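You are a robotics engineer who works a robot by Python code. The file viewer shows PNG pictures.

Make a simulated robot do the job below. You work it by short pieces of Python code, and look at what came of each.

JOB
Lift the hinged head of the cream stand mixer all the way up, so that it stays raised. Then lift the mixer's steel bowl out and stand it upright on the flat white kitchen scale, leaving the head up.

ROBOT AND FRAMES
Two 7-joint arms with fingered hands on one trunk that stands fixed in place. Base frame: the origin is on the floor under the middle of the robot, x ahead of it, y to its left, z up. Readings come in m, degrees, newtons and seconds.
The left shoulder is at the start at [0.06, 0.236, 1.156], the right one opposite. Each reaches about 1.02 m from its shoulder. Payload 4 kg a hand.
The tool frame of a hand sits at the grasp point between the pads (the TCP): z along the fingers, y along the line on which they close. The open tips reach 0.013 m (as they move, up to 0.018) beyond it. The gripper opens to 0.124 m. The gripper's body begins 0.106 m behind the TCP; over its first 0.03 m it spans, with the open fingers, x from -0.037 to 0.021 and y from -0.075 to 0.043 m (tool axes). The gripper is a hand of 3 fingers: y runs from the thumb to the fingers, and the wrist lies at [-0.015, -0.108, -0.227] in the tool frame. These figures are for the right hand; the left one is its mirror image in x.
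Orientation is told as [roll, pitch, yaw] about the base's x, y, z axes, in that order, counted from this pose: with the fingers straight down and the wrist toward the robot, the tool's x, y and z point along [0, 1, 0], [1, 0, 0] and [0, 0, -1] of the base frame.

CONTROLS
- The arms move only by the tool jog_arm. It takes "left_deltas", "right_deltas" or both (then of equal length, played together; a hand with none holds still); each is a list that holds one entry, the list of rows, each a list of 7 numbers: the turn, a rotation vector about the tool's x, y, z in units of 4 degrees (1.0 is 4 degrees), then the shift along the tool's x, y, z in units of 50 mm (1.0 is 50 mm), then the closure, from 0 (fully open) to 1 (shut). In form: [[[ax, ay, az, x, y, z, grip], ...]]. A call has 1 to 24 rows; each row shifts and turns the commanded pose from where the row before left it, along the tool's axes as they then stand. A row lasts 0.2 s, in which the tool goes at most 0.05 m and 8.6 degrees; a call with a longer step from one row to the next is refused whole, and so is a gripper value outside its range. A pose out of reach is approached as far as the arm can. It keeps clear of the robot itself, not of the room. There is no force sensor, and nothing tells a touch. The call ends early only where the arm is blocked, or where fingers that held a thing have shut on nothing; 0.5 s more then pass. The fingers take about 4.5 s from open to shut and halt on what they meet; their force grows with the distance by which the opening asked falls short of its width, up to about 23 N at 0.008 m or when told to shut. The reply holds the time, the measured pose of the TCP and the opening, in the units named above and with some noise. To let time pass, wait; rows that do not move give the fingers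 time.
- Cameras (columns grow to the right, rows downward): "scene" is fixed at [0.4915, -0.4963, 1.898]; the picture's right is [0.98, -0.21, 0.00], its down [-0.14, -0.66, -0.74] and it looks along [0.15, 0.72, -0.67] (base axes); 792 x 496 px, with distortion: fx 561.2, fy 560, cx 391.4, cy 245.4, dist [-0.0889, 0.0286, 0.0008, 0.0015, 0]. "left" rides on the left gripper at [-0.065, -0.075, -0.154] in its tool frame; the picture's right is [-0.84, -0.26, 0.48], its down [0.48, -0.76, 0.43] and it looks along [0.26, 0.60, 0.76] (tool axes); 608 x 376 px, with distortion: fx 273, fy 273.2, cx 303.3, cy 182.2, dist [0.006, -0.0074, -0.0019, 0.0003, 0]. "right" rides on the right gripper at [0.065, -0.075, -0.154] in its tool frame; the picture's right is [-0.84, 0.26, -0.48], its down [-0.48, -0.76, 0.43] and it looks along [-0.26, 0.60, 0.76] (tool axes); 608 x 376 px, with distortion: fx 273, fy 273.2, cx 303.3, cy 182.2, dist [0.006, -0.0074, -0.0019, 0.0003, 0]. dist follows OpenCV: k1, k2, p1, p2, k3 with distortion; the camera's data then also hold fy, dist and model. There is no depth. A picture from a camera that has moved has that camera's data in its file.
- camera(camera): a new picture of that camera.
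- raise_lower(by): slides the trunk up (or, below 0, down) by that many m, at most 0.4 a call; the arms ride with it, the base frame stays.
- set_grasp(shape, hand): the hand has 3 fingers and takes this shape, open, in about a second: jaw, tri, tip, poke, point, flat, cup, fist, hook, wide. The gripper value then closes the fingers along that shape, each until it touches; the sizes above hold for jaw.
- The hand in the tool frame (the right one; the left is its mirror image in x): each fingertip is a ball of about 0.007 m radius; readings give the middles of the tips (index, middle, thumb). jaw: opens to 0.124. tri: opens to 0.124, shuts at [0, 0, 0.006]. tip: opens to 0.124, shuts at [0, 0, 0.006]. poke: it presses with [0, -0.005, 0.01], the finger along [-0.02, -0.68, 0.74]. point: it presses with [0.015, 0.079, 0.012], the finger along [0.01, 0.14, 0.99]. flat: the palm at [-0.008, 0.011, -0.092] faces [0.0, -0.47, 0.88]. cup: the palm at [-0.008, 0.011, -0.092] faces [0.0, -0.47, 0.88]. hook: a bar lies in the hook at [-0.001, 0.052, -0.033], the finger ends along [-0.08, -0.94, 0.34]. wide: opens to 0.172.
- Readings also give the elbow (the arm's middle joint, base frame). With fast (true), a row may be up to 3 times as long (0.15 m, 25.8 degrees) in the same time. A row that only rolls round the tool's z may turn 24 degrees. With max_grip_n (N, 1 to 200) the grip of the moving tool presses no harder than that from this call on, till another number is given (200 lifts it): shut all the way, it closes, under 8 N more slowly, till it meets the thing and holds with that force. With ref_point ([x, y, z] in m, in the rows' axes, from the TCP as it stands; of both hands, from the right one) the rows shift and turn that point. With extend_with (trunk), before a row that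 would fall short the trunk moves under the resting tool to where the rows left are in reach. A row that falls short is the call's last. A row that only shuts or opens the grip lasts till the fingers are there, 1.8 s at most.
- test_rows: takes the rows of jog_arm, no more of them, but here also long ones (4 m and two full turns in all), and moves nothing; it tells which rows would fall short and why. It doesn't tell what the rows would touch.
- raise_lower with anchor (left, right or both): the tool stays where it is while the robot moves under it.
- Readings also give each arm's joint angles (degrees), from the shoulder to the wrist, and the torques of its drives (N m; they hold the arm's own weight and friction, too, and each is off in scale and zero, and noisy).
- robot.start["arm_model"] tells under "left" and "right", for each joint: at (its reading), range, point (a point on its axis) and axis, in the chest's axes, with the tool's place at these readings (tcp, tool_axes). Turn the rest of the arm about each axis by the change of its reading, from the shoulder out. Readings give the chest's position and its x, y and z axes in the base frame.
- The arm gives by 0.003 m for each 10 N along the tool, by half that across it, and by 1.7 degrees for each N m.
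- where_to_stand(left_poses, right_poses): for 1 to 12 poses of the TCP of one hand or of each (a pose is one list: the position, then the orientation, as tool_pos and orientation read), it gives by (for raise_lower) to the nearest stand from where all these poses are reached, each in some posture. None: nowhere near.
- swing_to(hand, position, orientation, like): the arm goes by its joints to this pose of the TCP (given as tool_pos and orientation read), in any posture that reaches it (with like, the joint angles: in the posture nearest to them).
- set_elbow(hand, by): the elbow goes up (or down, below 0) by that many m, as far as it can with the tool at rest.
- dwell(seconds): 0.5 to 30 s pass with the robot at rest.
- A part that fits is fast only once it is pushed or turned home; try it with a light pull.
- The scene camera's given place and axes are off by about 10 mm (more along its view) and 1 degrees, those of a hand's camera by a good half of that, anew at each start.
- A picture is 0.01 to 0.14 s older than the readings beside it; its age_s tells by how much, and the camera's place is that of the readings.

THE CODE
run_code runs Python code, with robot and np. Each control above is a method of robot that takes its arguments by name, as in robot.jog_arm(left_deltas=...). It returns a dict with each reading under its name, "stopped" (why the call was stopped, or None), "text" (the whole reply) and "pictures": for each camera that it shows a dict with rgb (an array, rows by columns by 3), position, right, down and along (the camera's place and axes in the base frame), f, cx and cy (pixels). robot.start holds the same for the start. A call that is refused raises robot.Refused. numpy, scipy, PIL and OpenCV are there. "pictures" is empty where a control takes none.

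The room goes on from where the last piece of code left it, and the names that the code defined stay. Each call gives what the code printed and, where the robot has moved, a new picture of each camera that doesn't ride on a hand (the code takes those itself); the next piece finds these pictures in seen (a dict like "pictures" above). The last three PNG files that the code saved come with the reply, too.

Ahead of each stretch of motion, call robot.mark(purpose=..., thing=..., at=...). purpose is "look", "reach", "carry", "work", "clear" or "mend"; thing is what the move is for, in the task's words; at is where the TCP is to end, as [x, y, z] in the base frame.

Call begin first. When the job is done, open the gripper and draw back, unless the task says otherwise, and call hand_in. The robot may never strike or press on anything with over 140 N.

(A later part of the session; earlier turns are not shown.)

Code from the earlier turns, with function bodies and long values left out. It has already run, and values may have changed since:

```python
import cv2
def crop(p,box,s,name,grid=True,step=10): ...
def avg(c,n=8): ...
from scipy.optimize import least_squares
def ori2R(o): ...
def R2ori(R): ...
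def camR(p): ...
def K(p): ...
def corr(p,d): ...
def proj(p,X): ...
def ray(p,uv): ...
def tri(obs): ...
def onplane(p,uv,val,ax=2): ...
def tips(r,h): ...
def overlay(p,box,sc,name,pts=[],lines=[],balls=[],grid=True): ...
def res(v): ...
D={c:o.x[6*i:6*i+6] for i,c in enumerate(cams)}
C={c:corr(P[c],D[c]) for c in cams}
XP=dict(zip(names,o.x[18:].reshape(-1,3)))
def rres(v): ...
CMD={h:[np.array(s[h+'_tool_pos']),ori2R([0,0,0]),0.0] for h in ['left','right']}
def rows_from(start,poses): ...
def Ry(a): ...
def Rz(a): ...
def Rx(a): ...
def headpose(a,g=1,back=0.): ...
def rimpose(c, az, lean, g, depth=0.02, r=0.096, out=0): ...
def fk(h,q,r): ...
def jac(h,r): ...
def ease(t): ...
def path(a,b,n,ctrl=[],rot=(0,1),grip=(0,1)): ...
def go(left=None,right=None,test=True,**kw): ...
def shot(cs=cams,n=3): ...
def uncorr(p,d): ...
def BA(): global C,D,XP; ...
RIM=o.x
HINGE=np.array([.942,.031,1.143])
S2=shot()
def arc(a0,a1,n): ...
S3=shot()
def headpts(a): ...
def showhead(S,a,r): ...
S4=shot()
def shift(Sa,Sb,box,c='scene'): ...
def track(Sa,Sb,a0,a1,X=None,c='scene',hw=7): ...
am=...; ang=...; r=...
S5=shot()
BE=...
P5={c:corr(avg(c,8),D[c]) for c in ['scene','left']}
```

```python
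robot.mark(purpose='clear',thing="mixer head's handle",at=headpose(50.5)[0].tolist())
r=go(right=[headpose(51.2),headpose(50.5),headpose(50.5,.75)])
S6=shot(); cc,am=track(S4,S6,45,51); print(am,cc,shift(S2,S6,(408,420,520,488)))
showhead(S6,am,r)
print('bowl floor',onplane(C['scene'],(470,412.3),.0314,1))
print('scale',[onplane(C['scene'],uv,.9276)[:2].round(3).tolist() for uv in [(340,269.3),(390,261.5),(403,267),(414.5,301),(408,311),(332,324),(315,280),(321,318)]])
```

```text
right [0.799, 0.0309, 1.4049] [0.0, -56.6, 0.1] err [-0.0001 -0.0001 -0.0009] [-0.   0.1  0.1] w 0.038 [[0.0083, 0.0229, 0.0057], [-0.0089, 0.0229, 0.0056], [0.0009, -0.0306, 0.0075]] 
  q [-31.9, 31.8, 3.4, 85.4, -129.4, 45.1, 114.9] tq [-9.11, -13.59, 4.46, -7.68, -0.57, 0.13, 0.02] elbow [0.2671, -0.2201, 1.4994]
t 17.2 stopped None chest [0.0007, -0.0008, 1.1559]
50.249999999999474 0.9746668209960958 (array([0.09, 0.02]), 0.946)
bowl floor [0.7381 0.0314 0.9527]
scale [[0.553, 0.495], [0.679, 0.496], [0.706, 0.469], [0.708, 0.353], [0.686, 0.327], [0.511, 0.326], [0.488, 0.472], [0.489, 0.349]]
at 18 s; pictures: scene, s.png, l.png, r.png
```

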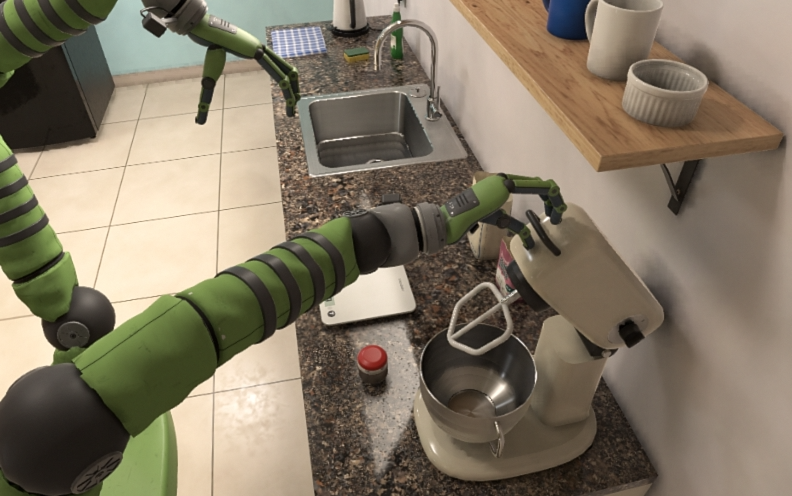

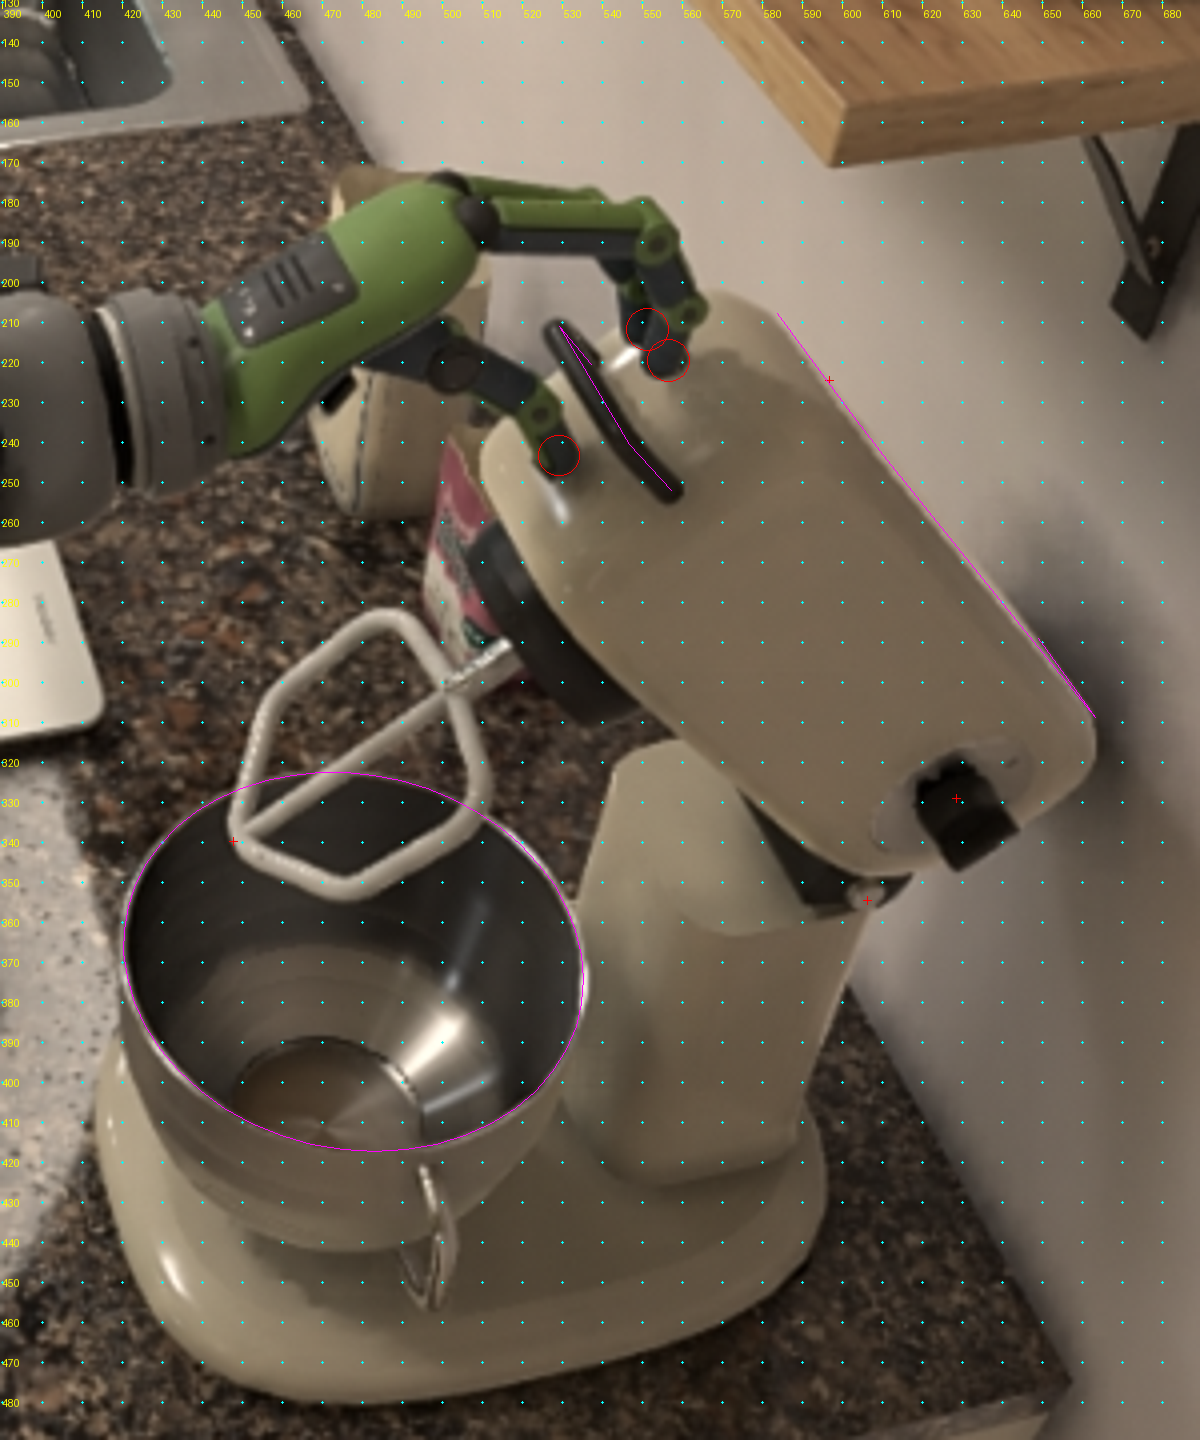

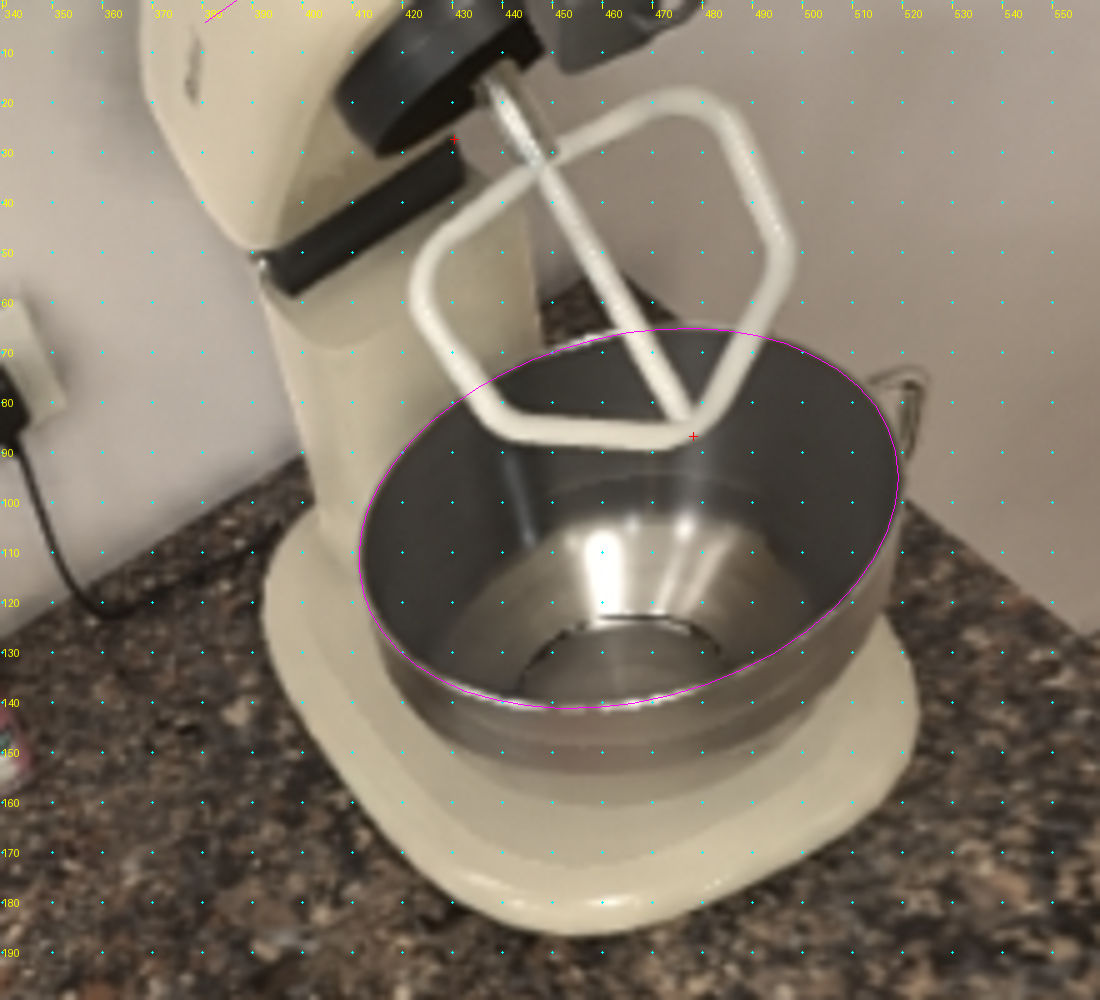

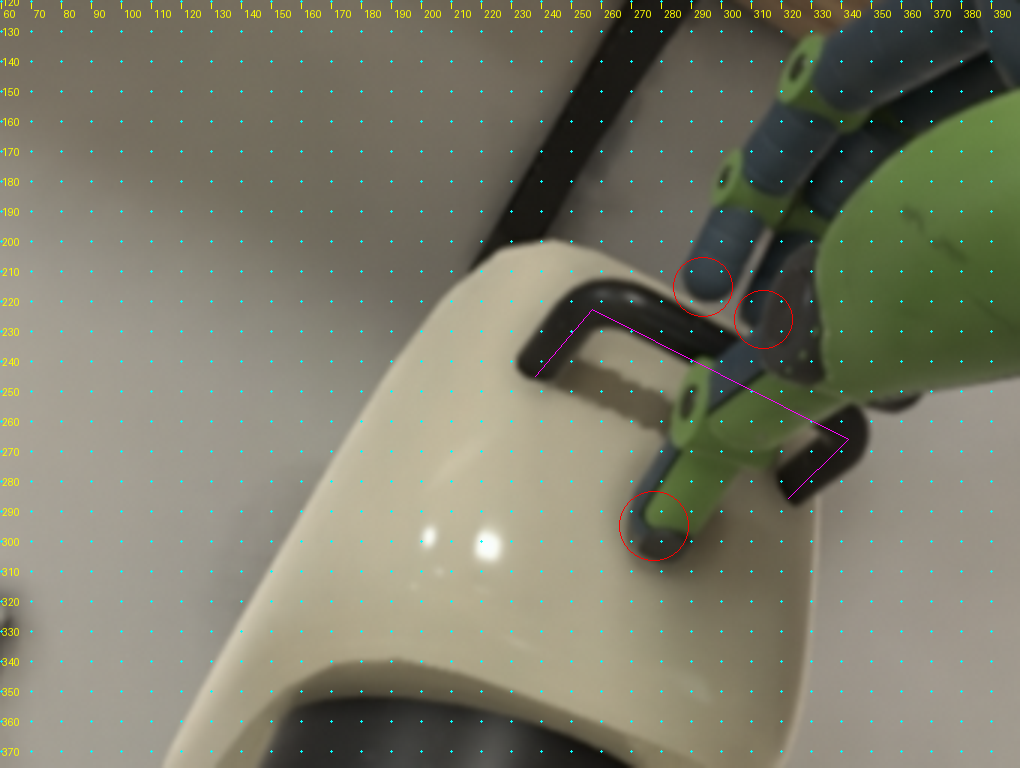

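```python
def chain(pts,n=4):
    pts=np.array(pts,float); return np.vstack([np.linspace(a,b,n,endpoint=False) for a,b in zip(pts,pts[1:])]+[pts[-1:]])
def handsph(h,g):
    o=1-g; S=[]
    for x in (-.011,.011): S.append(chain([[x,.043,-.108,.012],[x,.04+.04*o,-.043-.01*o,.01],[x*.9,.024+.056*o,-.014,.009],[x*.8,.007+.062*o,.005,.007]]))
    S.append(chain([[0,-.029,-.099,.018],[0,-.02-.02*o,-.066,.013],[0,-.01-.046*o,-.025,.01],[0,-.01-.06*o,.007,.008]]))
    S.append(chain([[-.003,.035,-.11,.022],[-.008,-.01,-.135,.03],[-.015,-.055,-.16,.043],[-.015,-.108,-.227,.058]]))
    S.append(chain([[.065,-.08,-.165,.025],[.02,-.09,-.19,.015]]))
    S=np.vstack(S)
    if h=='left': S[:,0]*=-1
    return S
def sdbox(X,lo,hi):
    q=np.maximum(np.array(lo)-X,X-np.array(hi)); return np.linalg.norm(np.maximum(q,0),axis=1)+np.minimum(q.max(1),0)
BEP=np.vstack([chain([BE[k] for k in ['tip','ll','lu','top','ru','rl','tip','top']],8),chain([BE['top'],BE['top']+[.04,0,.033]])])+[-.002,0,-.002]
th=np.linspace(0,2*np.pi,120)
def bowlpts(c): return np.vstack([np.array(c)+np.c_[r_*np.cos(th),r_*np.sin(th),0*th-d] for r_,d in [(.098,0),(.097,.015),(.096,.03),(.094,.06),(.088,.09),(.075,.12),(.05,.153)]])
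def obst(X):
    Xh=HINGE+(X-HINGE)@Ry(50.5)
    return dict(head=sdbox(Xh,[.671,-.032,1.14],[.965,.094,1.26]),hub=sdbox(Xh,[.695,-.013,1.115],[.783,.075,1.14]),beater=np.linalg.norm(X[:,None]-BEP,axis=2).min(1)-.005,
      shelf=sdbox(X,[.808,-.05,1.548],[1.05,1,1.7]),jar=sdbox(X,[.548,.16,.9],[.608,.22,.975]),column=sdbox(X,[.85,-.022,.9],[.95,.085,1.14]),bags=sdbox(X,[.88,.29,.9],[1,.6,1.12]))
def world(h,p):
    S=handsph(h,p[2]); return p[0]+S[:,:3]@p[1].T,S[:,3]
def clear(h,ps,bowl=None):
    m={}
    for i,p in enumerate(ps):
        X,rad=world(h,p); o=obst(X)
        if bowl is not None: o['bowl']=np.linalg.norm(X[:,None]-bowlpts(bowl),axis=2).min(1)
        for k,v in o.items():
            d=round(float((v-rad).min()),3)
            if k not in m or d<m[k][0]: m[k]=(d,i)
    return {k:v for k,v in m.items() if v[0]<.08}
def hh(ls,rs):
    d=[]
    for a,b in zip(ls,rs):
        X,ra=world('left',a);Y,rb=world('right',b); d.append((np.linalg.norm(X[:,None]-Y,axis=2)-ra[:,None]-rb).min())
    return min(d)
BC=RIM[:3].copy(); AZ=-106
def gR(c=BC,g=1,da=0): return rimpose(c,AZ+da,-25,g,depth=.022,r=.0965,out=14)
def gL(c=BC,g=1,da=0): return rimpose(c,AZ+180+da,25,g,depth=.022,r=.0965,out=14)
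print(gR()[1],gL()[1])
preR=gR(BC+[-.008,0,.05],.72); preL=gL(BC+[-.008,.004,.05],.72)
c0=CMD['right']
N=20
psR=path(c0,preR,N,ctrl=[c0[0]-c0[1][:,2]*.13,[.64,-.13,1.36],preR[0]+[-.03,-.015,.11]],rot=(.12,.9),grip=(0,.1))
psL=path(CMD['left'],preL,N,ctrl=[preL[0]+[-.05,.07,.12]],rot=(0,.85),grip=(0,.85))
print(clear('right',psR[2:],BC),clear('left',psL,BC),hh(psL,psR))
print([clear('right',[p]).get('head') for p in psR[:8]])
dR=path(preR,gR(g=.8),5); dL=path(preL,gL(g=.8),5)
print(clear('right',dR,BC),clear('left',dL,BC))
SCB=np.array([.612,.411,.9276+.151])
I=np.eye(3)
up=BC+[0,0,.03]
cp=path([up,I,0],[SCB+[0,0,.02],I,10],22,ctrl=[up+[0,.005,.05],[.55,.03,1.158],[.60,.16,1.155],[.612,.41,1.19],SCB+[0,0,.09]])
cR=[gR(c,1,a) for c,_,a in cp]; cL=[gL(c,1,a) for c,_,a in cp]
print(clear('right',cR),clear('left',cL))
for c,_,a in cp: print(c,{k:round(float(v.min()),3) for k,v in obst(bowlpts(c)).items() if v.min()<.06})
print(robot.test_rows(left_deltas=[rows_from(CMD['left'],psL)],right_deltas=[rows_from(CMD['right'],psR)])['text'])
print(robot.test_rows(left_deltas=[rows_from(CMD['left'],psL[1::2]+dL[-1:]+cL[1::2])],right_deltas=[rows_from(CMD['right'],psR[1::2]+dR[-1:]+cR[1::2])])['text'])
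for h,ps in [('left',psL),('right',psR)]:
    w=np.array(rows_from(CMD[h],ps)); print(np.linalg.norm(w[:,:3],axis=1).max()*4,np.linalg.norm(w[:,3:6],axis=1).max()*.05)
```

```text
[[-0.8712  0.1692  0.4609]
 [ 0.2498  0.9609  0.1195]
 [-0.4226  0.2193 -0.8794]] [[ 0.8712 -0.3657  0.3275]
 [-0.2498 -0.9045 -0.3456]
 [ 0.4226  0.2193 -0.8794]]
{'head': (0.036, 0), 'hub': (0.062, 0), 'beater': (0.003, 15), 'shelf': (0.069, 0), 'bowl': (0.022, 17)} {'beater': (0.014, 16), 'bowl': (0.021, 19)} 0.09965188995739475
[(0.01, 0), (0.022, 0), (0.036, 0), (0.048, 0), (0.058, 0), (0.067, 0), (0.075, 0), (0.074, 0)]
{'beater': (0.011, 0), 'bowl': (0.013, 4)} {'beater': (0.016, 0), 'column': (0.077, 4), 'bowl': (0.013, 4)}
{'beater': (0.013, 0)} {'beater': (0.016, 2), 'column': (0.078, 0)}
[0.738  0.0319 1.1351] {'column': 0.014}
[0.7342 0.0326 1.1412] {'column': 0.018}
[0.7258 0.0339 1.1474] {'column': 0.027}
[0.7125 0.0367 1.1529] {'column': 0.041}
[0.695  0.0423 1.1571] {'column': 0.058}
[0.6751 0.0523 1.16  ] {'beater': 0.053}
[0.6552 0.0684 1.1619] {'beater': 0.042}
[0.6373 0.0917 1.1632] {'beater': 0.03, 'jar': 0.043}
[0.6231 0.1225 1.1642] {'beater': 0.025, 'jar': 0.036}
[0.6132 0.1599 1.1652] {'beater': 0.047, 'jar': 0.037}
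[0.6076 0.202  1.1663] {'jar': 0.038}
[0.6054 0.2458 1.167 ] {'jar': 0.039}
[0.6056 0.2882 1.1668] {'jar': 0.043}
[0.6069 0.326  1.1652] {}
[0.6086 0.3571 1.1616] {}
[0.61   0.3803 1.1556] {}
[0.6111 0.3957 1.1474] {}
[0.6116 0.4047 1.1374] {}
[0.6119 0.409  1.1264] {}
[0.612  0.4106 1.1155] {}
[0.612  0.411  1.1059] {}
[0.612  0.411  1.0986] {}
every row is in reach
left fingertips at the last pose, as now bent (base frame): [[0.726, 0.067, 1.136], [0.741, 0.063, 1.143], [0.782, 0.191, 1.112]]
right fingertips at the last pose, as now bent (base frame): [[0.704, -0.036, 1.126], [0.719, -0.04, 1.133], [0.703, -0.088, 1.116]]
every row is in reach
left fingertips at the last pose, as now bent (base frame): [[0.601, 0.442, 1.084], [0.617, 0.44, 1.091], [0.636, 0.574, 1.06]]
right fingertips at the last pose, as now bent (base frame): [[0.597, 0.34, 1.074], [0.613, 0.338, 1.081], [0.605, 0.289, 1.064]]
8.854173634974766 0.03859300354375453
6.791425017378504 0.02847093488749089
at 19 s; pictures: scene
```

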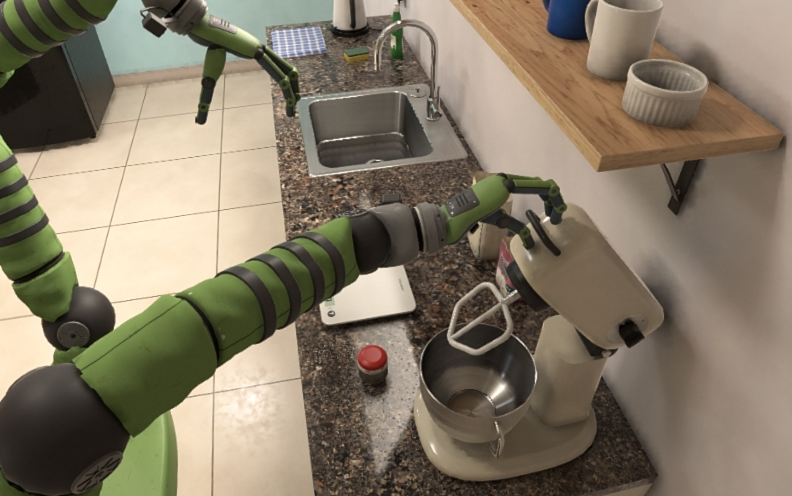

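```python
def gR(c=BC,g=1,da=0): return rimpose(c,AZ+da,-24,g,depth=.022,r=.0975,out=17)
def gL(c=BC,g=1,da=0): return rimpose(c,AZ+180+da,24,g,depth=.022,r=.0975,out=17)
preR=gR(BC+[-.006,-.008,.046],.74); preL=gL(BC+[-.003,.009,.046],.74)
N=22
psR=path(c0,preR,N,ctrl=[c0[0]-c0[1][:,2]*.13,[.64,-.17,1.36],preR[0]+[-.025,-.04,.09]],rot=(.12,.9),grip=(0,.1))
psL=path(CMD['left'],preL,N,ctrl=[preL[0]+[-.04,.08,.12]],rot=(0,.9),grip=(0,.85))
a,b=clear('right',psR[2:],BC),clear('left',psL,BC); print(a,b,hh(psL,psR))
assert min(v[0] for v in list(a.values())+list(b.values()))>.014
robot.mark(purpose='reach',thing="mixer's steel bowl",at=gR()[0].tolist())
r=go(left=psL,right=psR)
S7=shot()
def showbowl(S,r,c,box=(380,250,600,490)):
    B=[(X,.007) for h in ['left','right'] for X in tips(r,h)]; L=[np.array(c)+RIM[3]*np.c_[np.cos(th),np.sin(th),0*th]]
    overlay(S['scene'],box,4,'s.png',balls=B,lines=L)
    overlay(S['left'],(0,0,608,376),2,'l.png',balls=B,lines=L,grid=False)
    overlay(S['right'],(0,0,608,376),2,'r.png',balls=B,lines=L,grid=False)
showbowl(S7,r,BC); print(track(S4,S7,45,51))
```

```text
{'head': (0.032, 0), 'hub': (0.06, 0), 'beater': (0.016, 17), 'shelf': (0.068, 0), 'bowl': (0.019, 19)} {'beater': (0.026, 17), 'bowl': (0.02, 21)} 0.122448539870411
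left [0.7624, 0.1369, 1.1251] [24.7, -15.7, -113.1] err [-0.0004  0.0028  0.0011] [-0.1  0.3 -0.1] w 0.0323 [[-0.0081, 0.0234, 0.0046], [0.0087, 0.0227, 0.0047], [0.0004, -0.0243, 0.0086]] 
  q [9.2, 48.4, 14.3, 59.7, 28.1, 74.1, -126.3] tq [-12.29, -27.41, 3.55, -4.45, 0.67, 0.22, 0.19] elbow [0.3813, 0.3554, 1.3632]
right [0.7071, -0.0689, 1.1257] [-24.9, -15.3, 80.9] err [0.0011 0.0014 0.0017] [-0.2  0.1 -0.2] w 0.0316 [[0.0083, 0.0229, 0.0057], [-0.0089, 0.0229, 0.0056], [-0.0017, -0.0241, 0.0072]] 
  q [12.0, 31.0, 25.8, 99.4, -146.1, -22.4, 66.6] tq [-10.4, -15.03, 7.9, -6.34, 0.23, 0.02, 0.08] elbow [0.291, -0.3757, 1.4469]
t 25.5 stopped None chest [0.0028, -0.0005, 1.1559]
(np.float64(0.7718554129126043), np.float64(50.14999999999948))
at 26 s; pictures: scene, s.png, l.png, r.png
```

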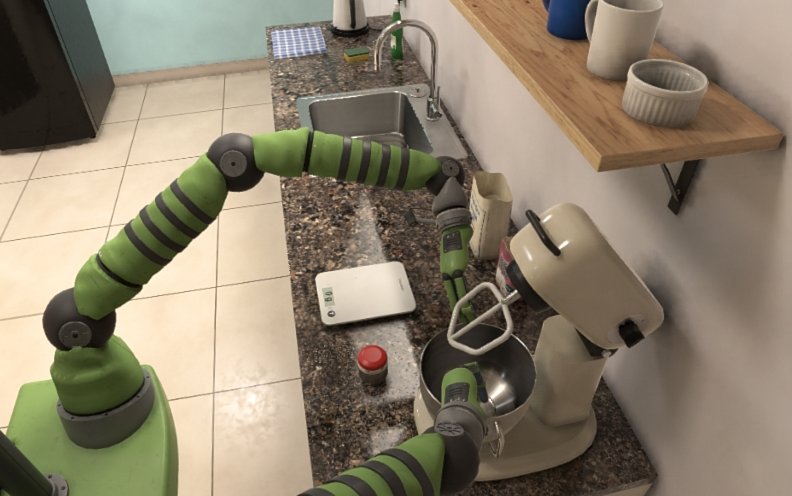

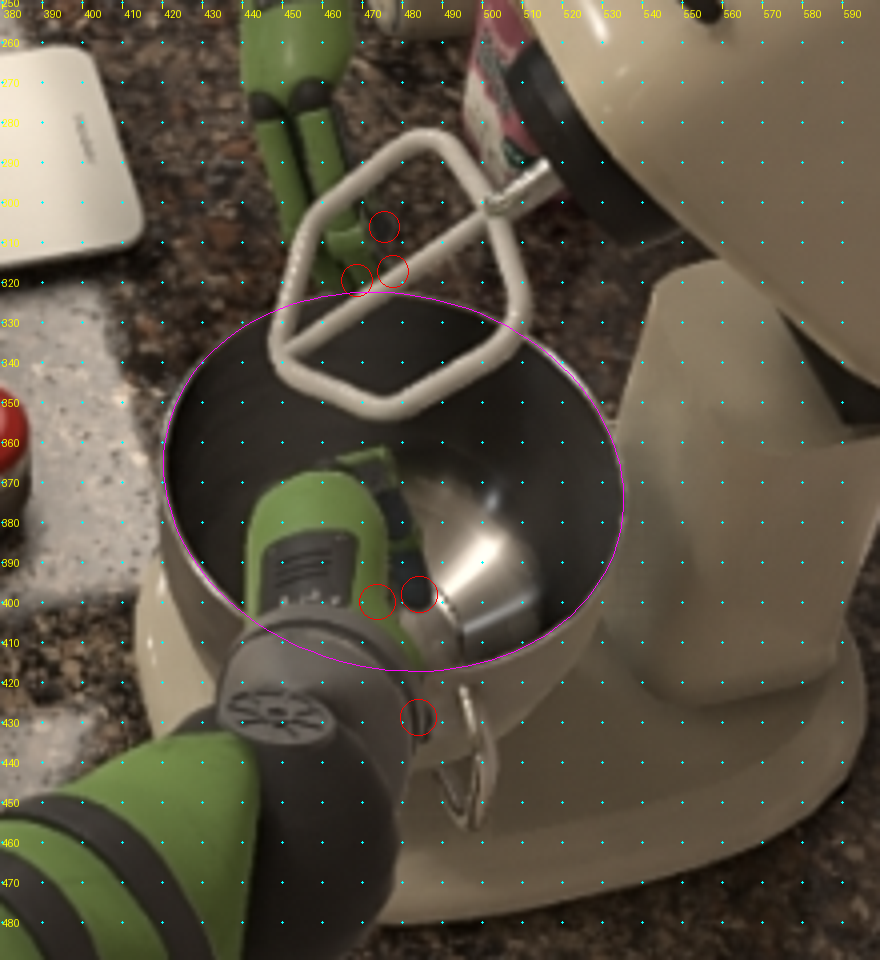

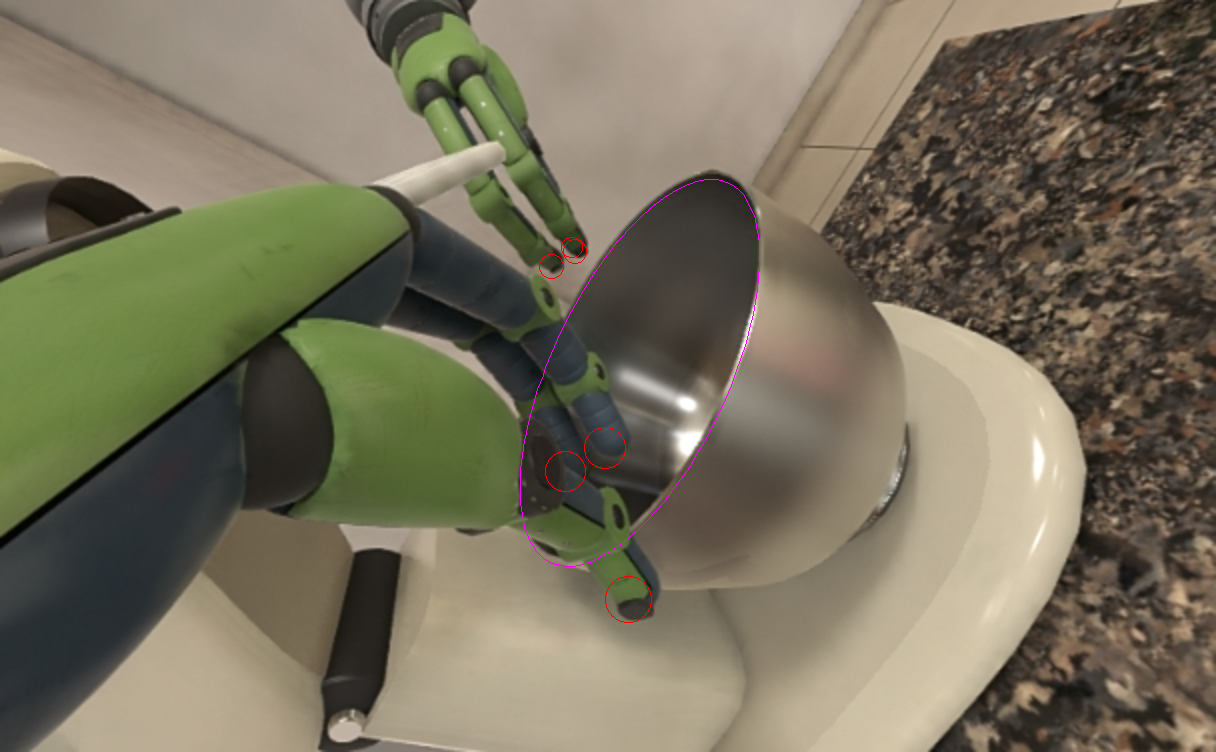

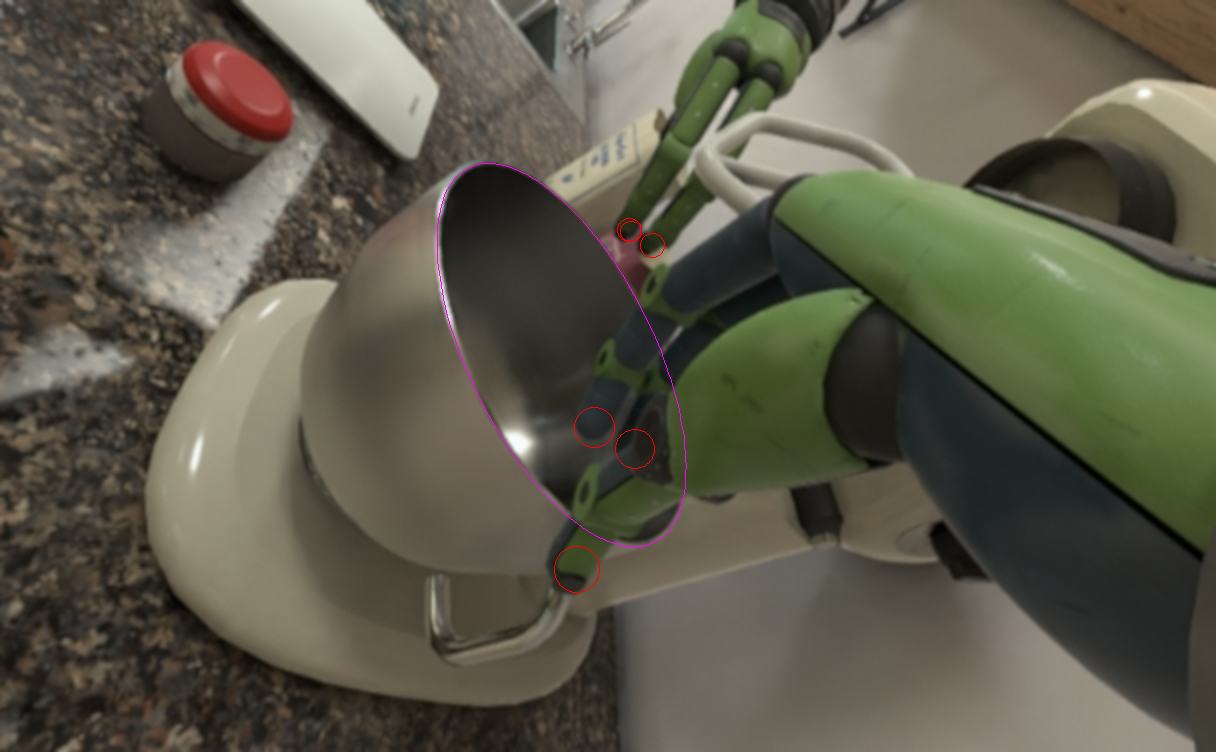

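```python
CMD['left'][0]=CMD['left'][0]+[0,.0018,.0007]; CMD['right'][0]=CMD['right'][0]+[0,.001,.0005]
robot.mark(purpose='reach',thing="mixer's steel bowl",at=gR()[0].tolist())
r=go(left=path(CMD['left'],gL(g=.82),5,ctrl=[gL()[0]+[0,0,.025]])+[gL()],right=path(CMD['right'],gR(g=.82),5,ctrl=[gR()[0]+[0,0,.025]])+[gR()])
rB=r
S8=shot(); showbowl(S8,r,BC)
```

```text
left [0.7656, 0.1263, 1.0762] [24.7, -15.7, -113.0] err [-0.0002  0.0012 -0.0018] [-0.1  0.3  0. ] w 0.0026 [[-0.0077, 0.0087, 0.0052], [0.0096, 0.0085, 0.0055], [0.0, -0.0041, 0.0063]] 
  q [10.0, 51.2, 14.5, 62.1, 28.1, 70.2, -129.5] tq [-15.36, -28.28, 5.06, -4.45, 1.14, 1.29, 0.2] elbow [0.3894, 0.3543, 1.3478]
right [0.7115, -0.0623, 1.0777] [-24.8, -15.9, 81.3] err [-0.0005  0.     -0.0003] [0.4 0.1 0.3] w 0.0085 [[-0.0001, 0.0028, 0.0042], [-0.0099, 0.0042, 0.0042], [-0.0019, -0.0108, 0.008]] 
  q [13.8, 35.9, 26.8, 100.5, -139.9, -18.9, 56.8] tq [-11.3, -16.4, 9.58, -7.08, 0.27, 0.19, 0.01] elbow [0.3196, -0.3816, 1.425]
t 28.7 stopped None chest [0.0032, -0.0005, 1.156]
at 29 s; pictures: scene, s.png, l.png, r.png
```

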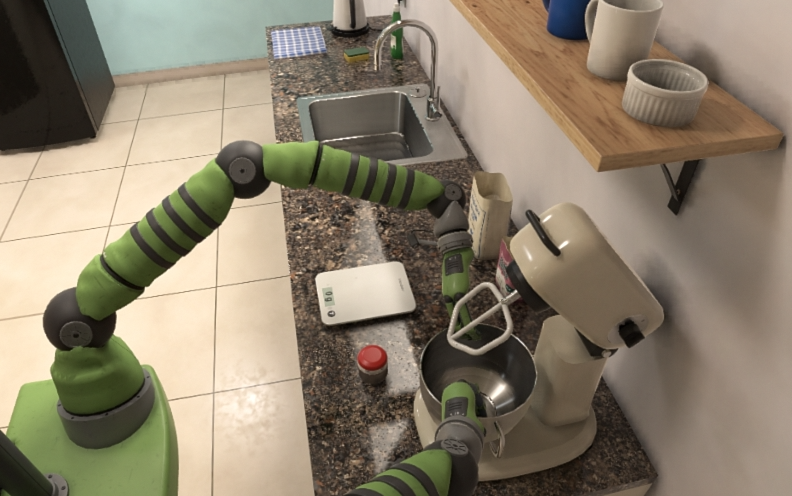

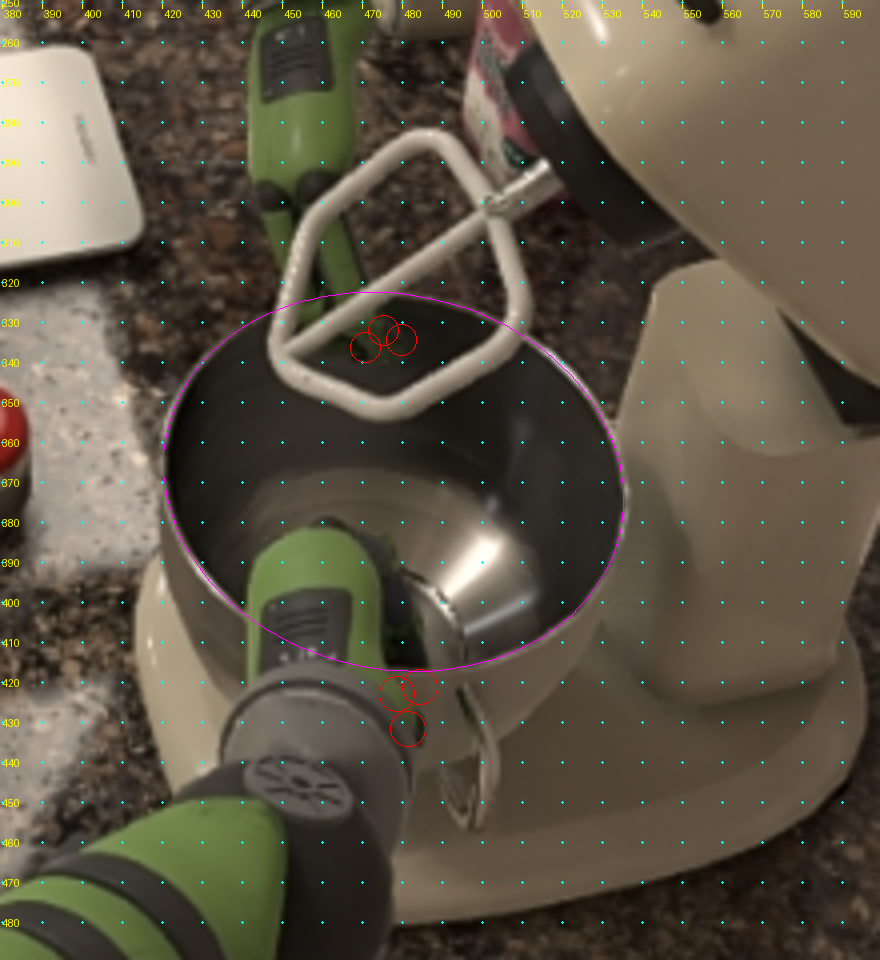

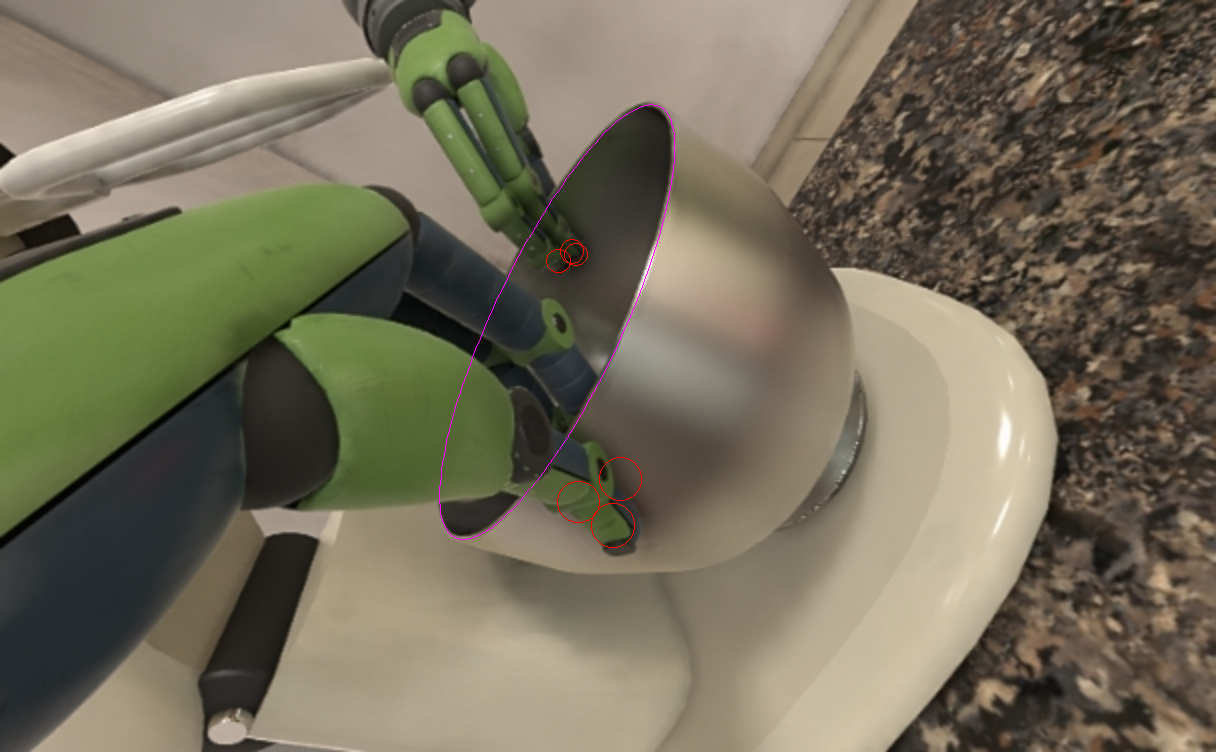

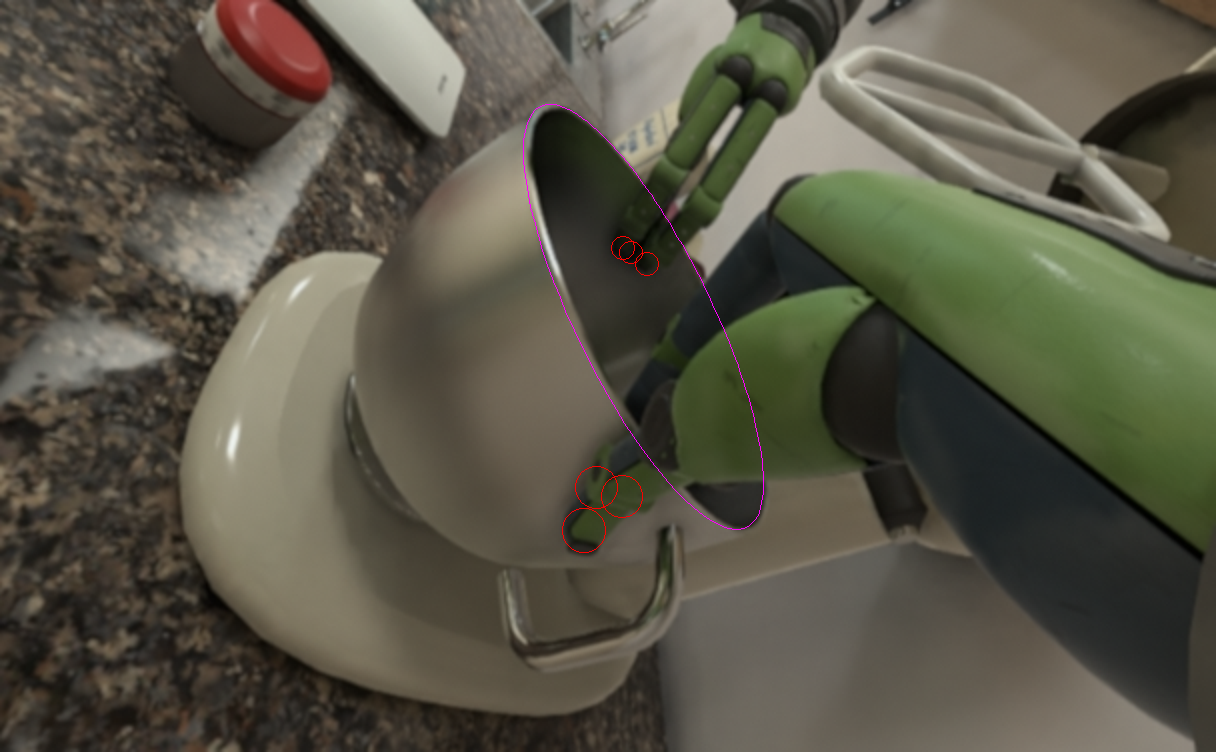

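```python
up=BC+[0,0,.035]
robot.mark(purpose='carry',thing="mixer's steel bowl",at=gR(up)[0].tolist())
r=go(left=path(CMD['left'],gL(up),6),right=path(CMD['right'],gR(up),6))
S9=shot(); showbowl(S9,r,up)
```

```text
left [0.7646, 0.1264, 1.1103] [24.7, -15.7, -113.1] err [-0.0012  0.0013 -0.0027] [-0.1  0.3 -0.1] w 0.0026 [[-0.0077, 0.0087, 0.0052], [0.0096, 0.0085, 0.0055], [0.0, -0.0041, 0.0063]] 
  q [9.0, 49.5, 14.8, 60.2, 27.8, 72.5, -126.7] tq [-15.4, -29.35, 5.45, -4.73, 1.31, 1.05, 0.2] elbow [0.3835, 0.3516, 1.356]
right [0.7131, -0.0625, 1.1122] [-24.8, -15.9, 81.4] err [ 0.0011 -0.0002 -0.0008] [0.4 0.1 0.4] w 0.0071 [[0.0, 0.0032, 0.0044], [-0.0099, 0.0042, 0.0042], [-0.0006, -0.0103, 0.0086]] 
  q [9.9, 32.4, 23.0, 98.9, -140.5, -22.7, 60.9] tq [-12.02, -16.87, 9.36, -7.66, 0.42, 0.16, 0.04] elbow [0.3038, -0.3671, 1.4478]
t 30.6 stopped None chest [0.0032, -0.0005, 1.156]
at 31 s; pictures: scene, s.png, l.png, r.png
```

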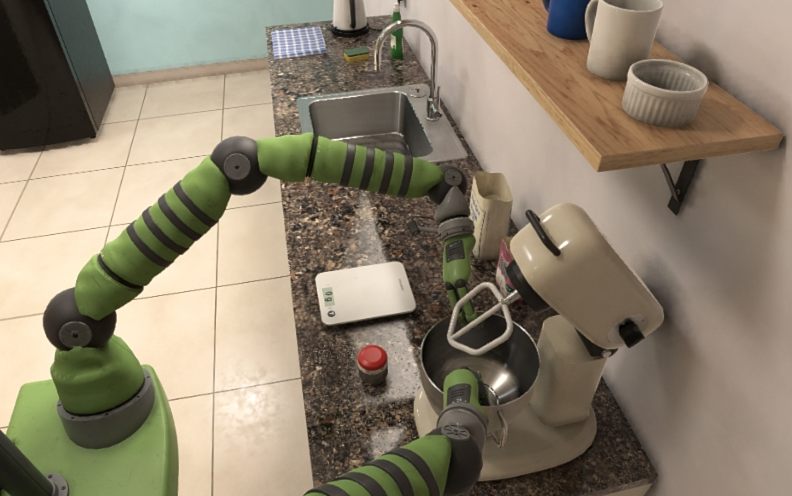

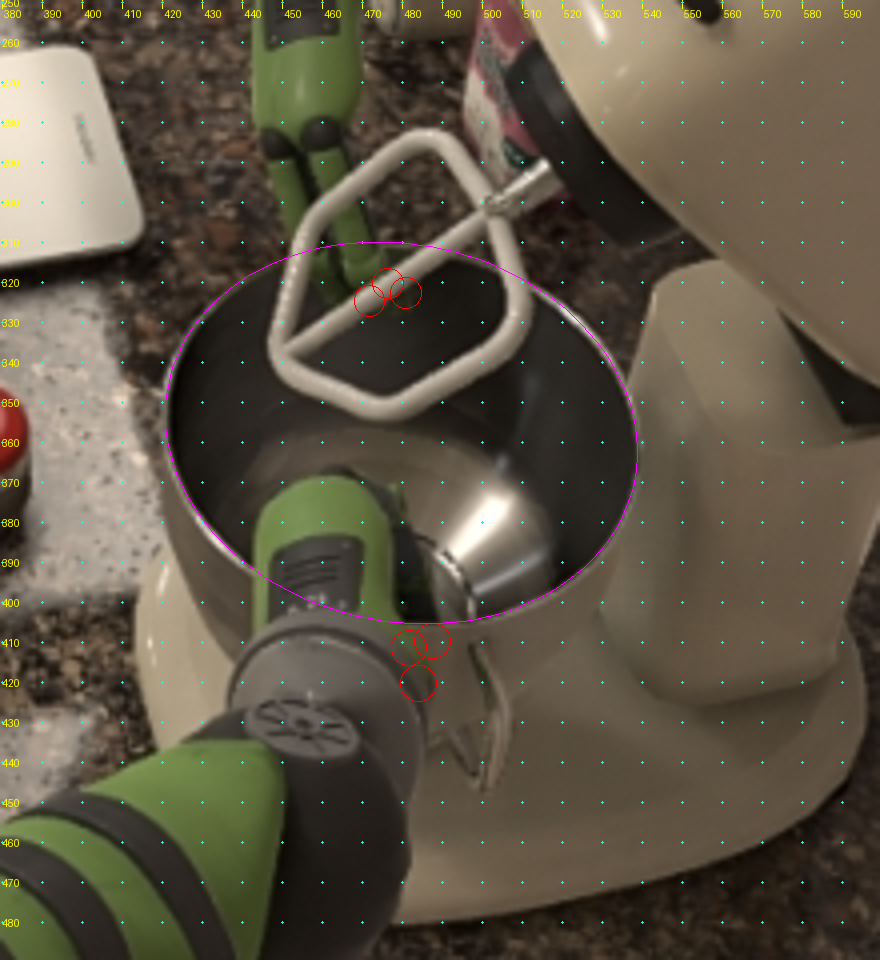

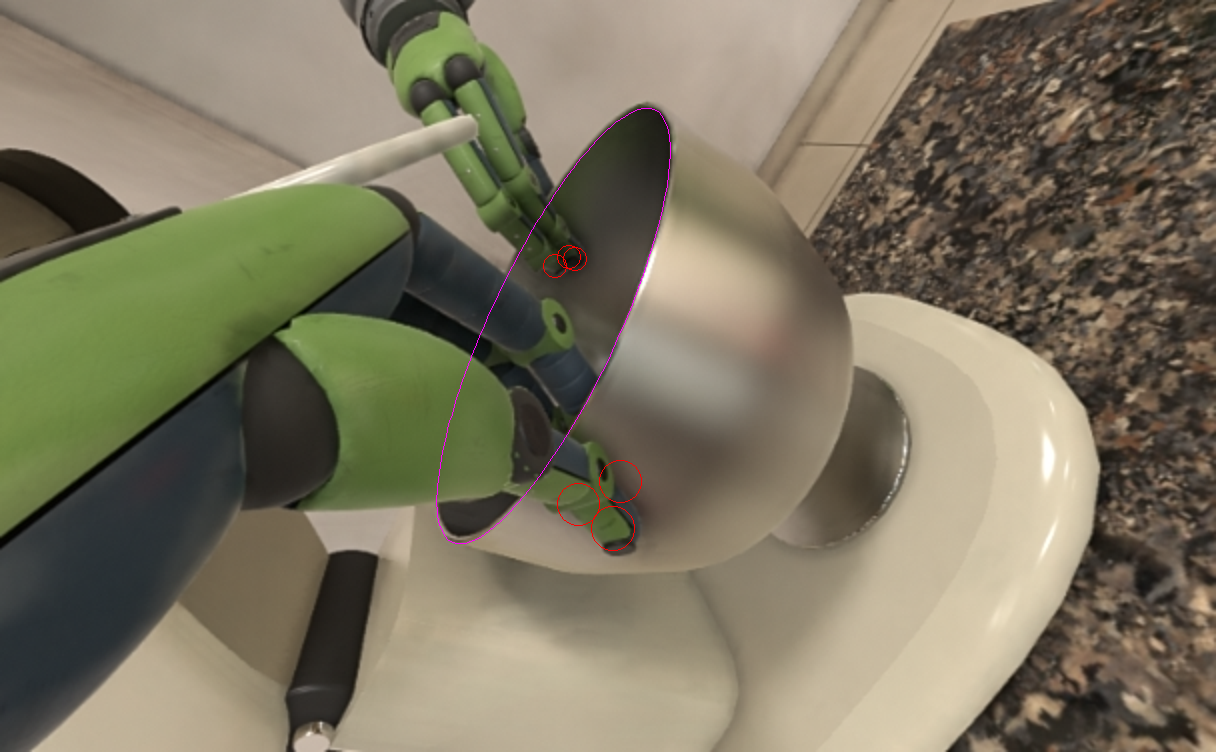

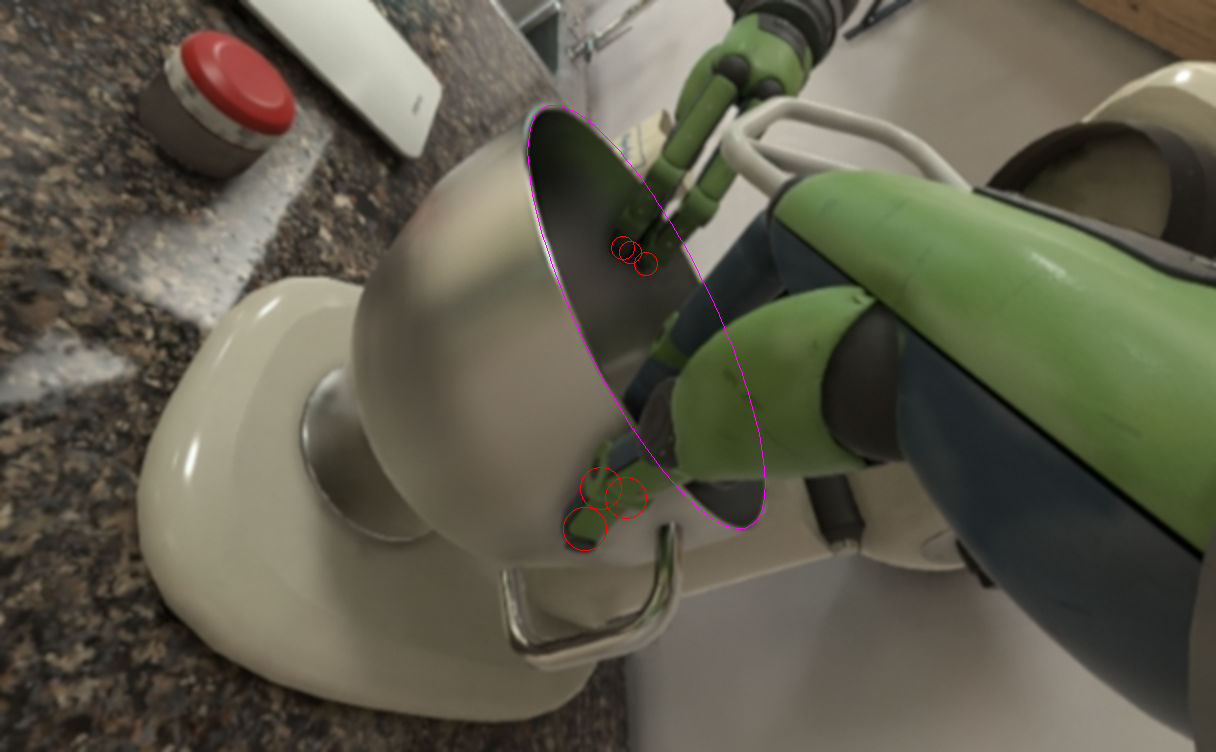

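```python
seat={'left':[(862,369),(895,398),(908,440),(900,480),(870,522),(825,546),(790,543)],'right':[(340,369),(312,395),(303,435),(318,485),(355,525),(395,540),(425,537)]}
def sres(v): return np.array([np.hypot(*(onplane(S9[c],(np.array(uv)+.5)/2-.5,v[2])[:2]-v[:2]))-v[3] for c in seat for uv in seat[c]])
o=least_squares(sres,[.739,.031,.95,.055]); print('seat',o.x,np.abs(o.fun).max())
print('logo',tri([(S9['right'],(208.7,51.5)),(C['left'],(342,227.5)),(C['scene'],(400.8,284.3))]),'jar',tri([(S9['right'],(120.5,40)),(C['left'],(437,219.5))]))
SCB=np.array([.612,.411,.9276+BC[2]-o.x[2]]); print(SCB)
DA=10
cp=path([up,I,0],[SCB+[0,0,.012],I,DA],24,ctrl=[up+[-.03,.005,.04],[.56,.03,1.155],[.59,.16,1.155],[.612,.41,1.19],SCB+[0,0,.08]],grip=(.3,.8))
cR=[gR(c,1,a) for c,_,a in cp]; cL=[gL(c,1,a) for c,_,a in cp]
print(clear('right',cR),clear('left',cL))
for c,_,a in cp: print(c,{k:round(float(v.min()),3) for k,v in obst(bowlpts(c)).items() if v.min()<.06})
print(robot.test_rows(left_deltas=[rows_from(CMD['left'],cL)],right_deltas=[rows_from(CMD['right'],cR)])['text'])
print(robot.test_rows(left_deltas=[rows_from(CMD['left'],cL[1::2]+[gL(SCB-[0,0,.01],1,DA)])],right_deltas=[rows_from(CMD['right'],cR[1::2]+[gR(SCB-[0,0,.01],1,DA)])])['text'])
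```

```text
seat [0.7387 0.0309 0.949  0.0542] 0.0013862680048633627
logo [0.6882 0.4129 0.9279] jar [0.5786 0.1885 0.9665]
[0.612  0.411  1.0786]
{'beater': (0.017, 0)} {'beater': (0.02, 2), 'column': (0.079, 0)}
[0.7356 0.0319 1.1387] {'column': 0.016}
[0.7296 0.0325 1.1431] {'column': 0.023}
[0.7203 0.0335 1.1476] {'column': 0.033}
[0.7076 0.0355 1.1517] {'column': 0.045}
[0.6921 0.0395 1.1551] {}
[0.6748 0.0466 1.1575] {'beater': 0.057}
[0.6572 0.0582 1.1592] {'beater': 0.048}
[0.6407 0.0753 1.1604] {'beater': 0.038, 'jar': 0.052}
[0.6266 0.0987 1.1614] {'beater': 0.027, 'jar': 0.036}
[0.6156 0.1283 1.1623] {'beater': 0.031, 'jar': 0.034}
[0.6082 0.1633 1.1633] {'beater': 0.052, 'jar': 0.035}
[0.604  0.202  1.1641] {'jar': 0.036}
[0.6026 0.2422 1.1645] {'jar': 0.037}
[0.603  0.2814 1.164 ] {'jar': 0.038}
[0.6046 0.3171 1.1622] {'jar': 0.058}
[0.6066 0.3476 1.1585] {}
[0.6085 0.3716 1.153 ] {}
[0.61   0.3889 1.1454] {}
[0.611  0.4001 1.1363] {}
[0.6116 0.4065 1.1261] {}
[0.6119 0.4096 1.1155] {}
[0.612  0.4107 1.1056] {}
[0.612 0.411 1.097] {}
[0.612  0.411  1.0906] {}
every row is in reach
left fingertips at the last pose, as now bent (base frame): [[0.613, 0.499, 1.063], [0.63, 0.498, 1.07], [0.624, 0.51, 1.061]]
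right fingertips at the last pose, as now bent (base frame): [[0.604, 0.319, 1.065], [0.613, 0.319, 1.07], [0.607, 0.306, 1.058]]
every row is in reach
left fingertips at the last pose, as now bent (base frame): [[0.613, 0.498, 1.041], [0.63, 0.498, 1.048], [0.624, 0.51, 1.039]]
right fingertips at the last pose, as now bent (base frame): [[0.604, 0.319, 1.043], [0.613, 0.318, 1.049], [0.607, 0.306, 1.037]]
at 31 s; pictures: scene
```

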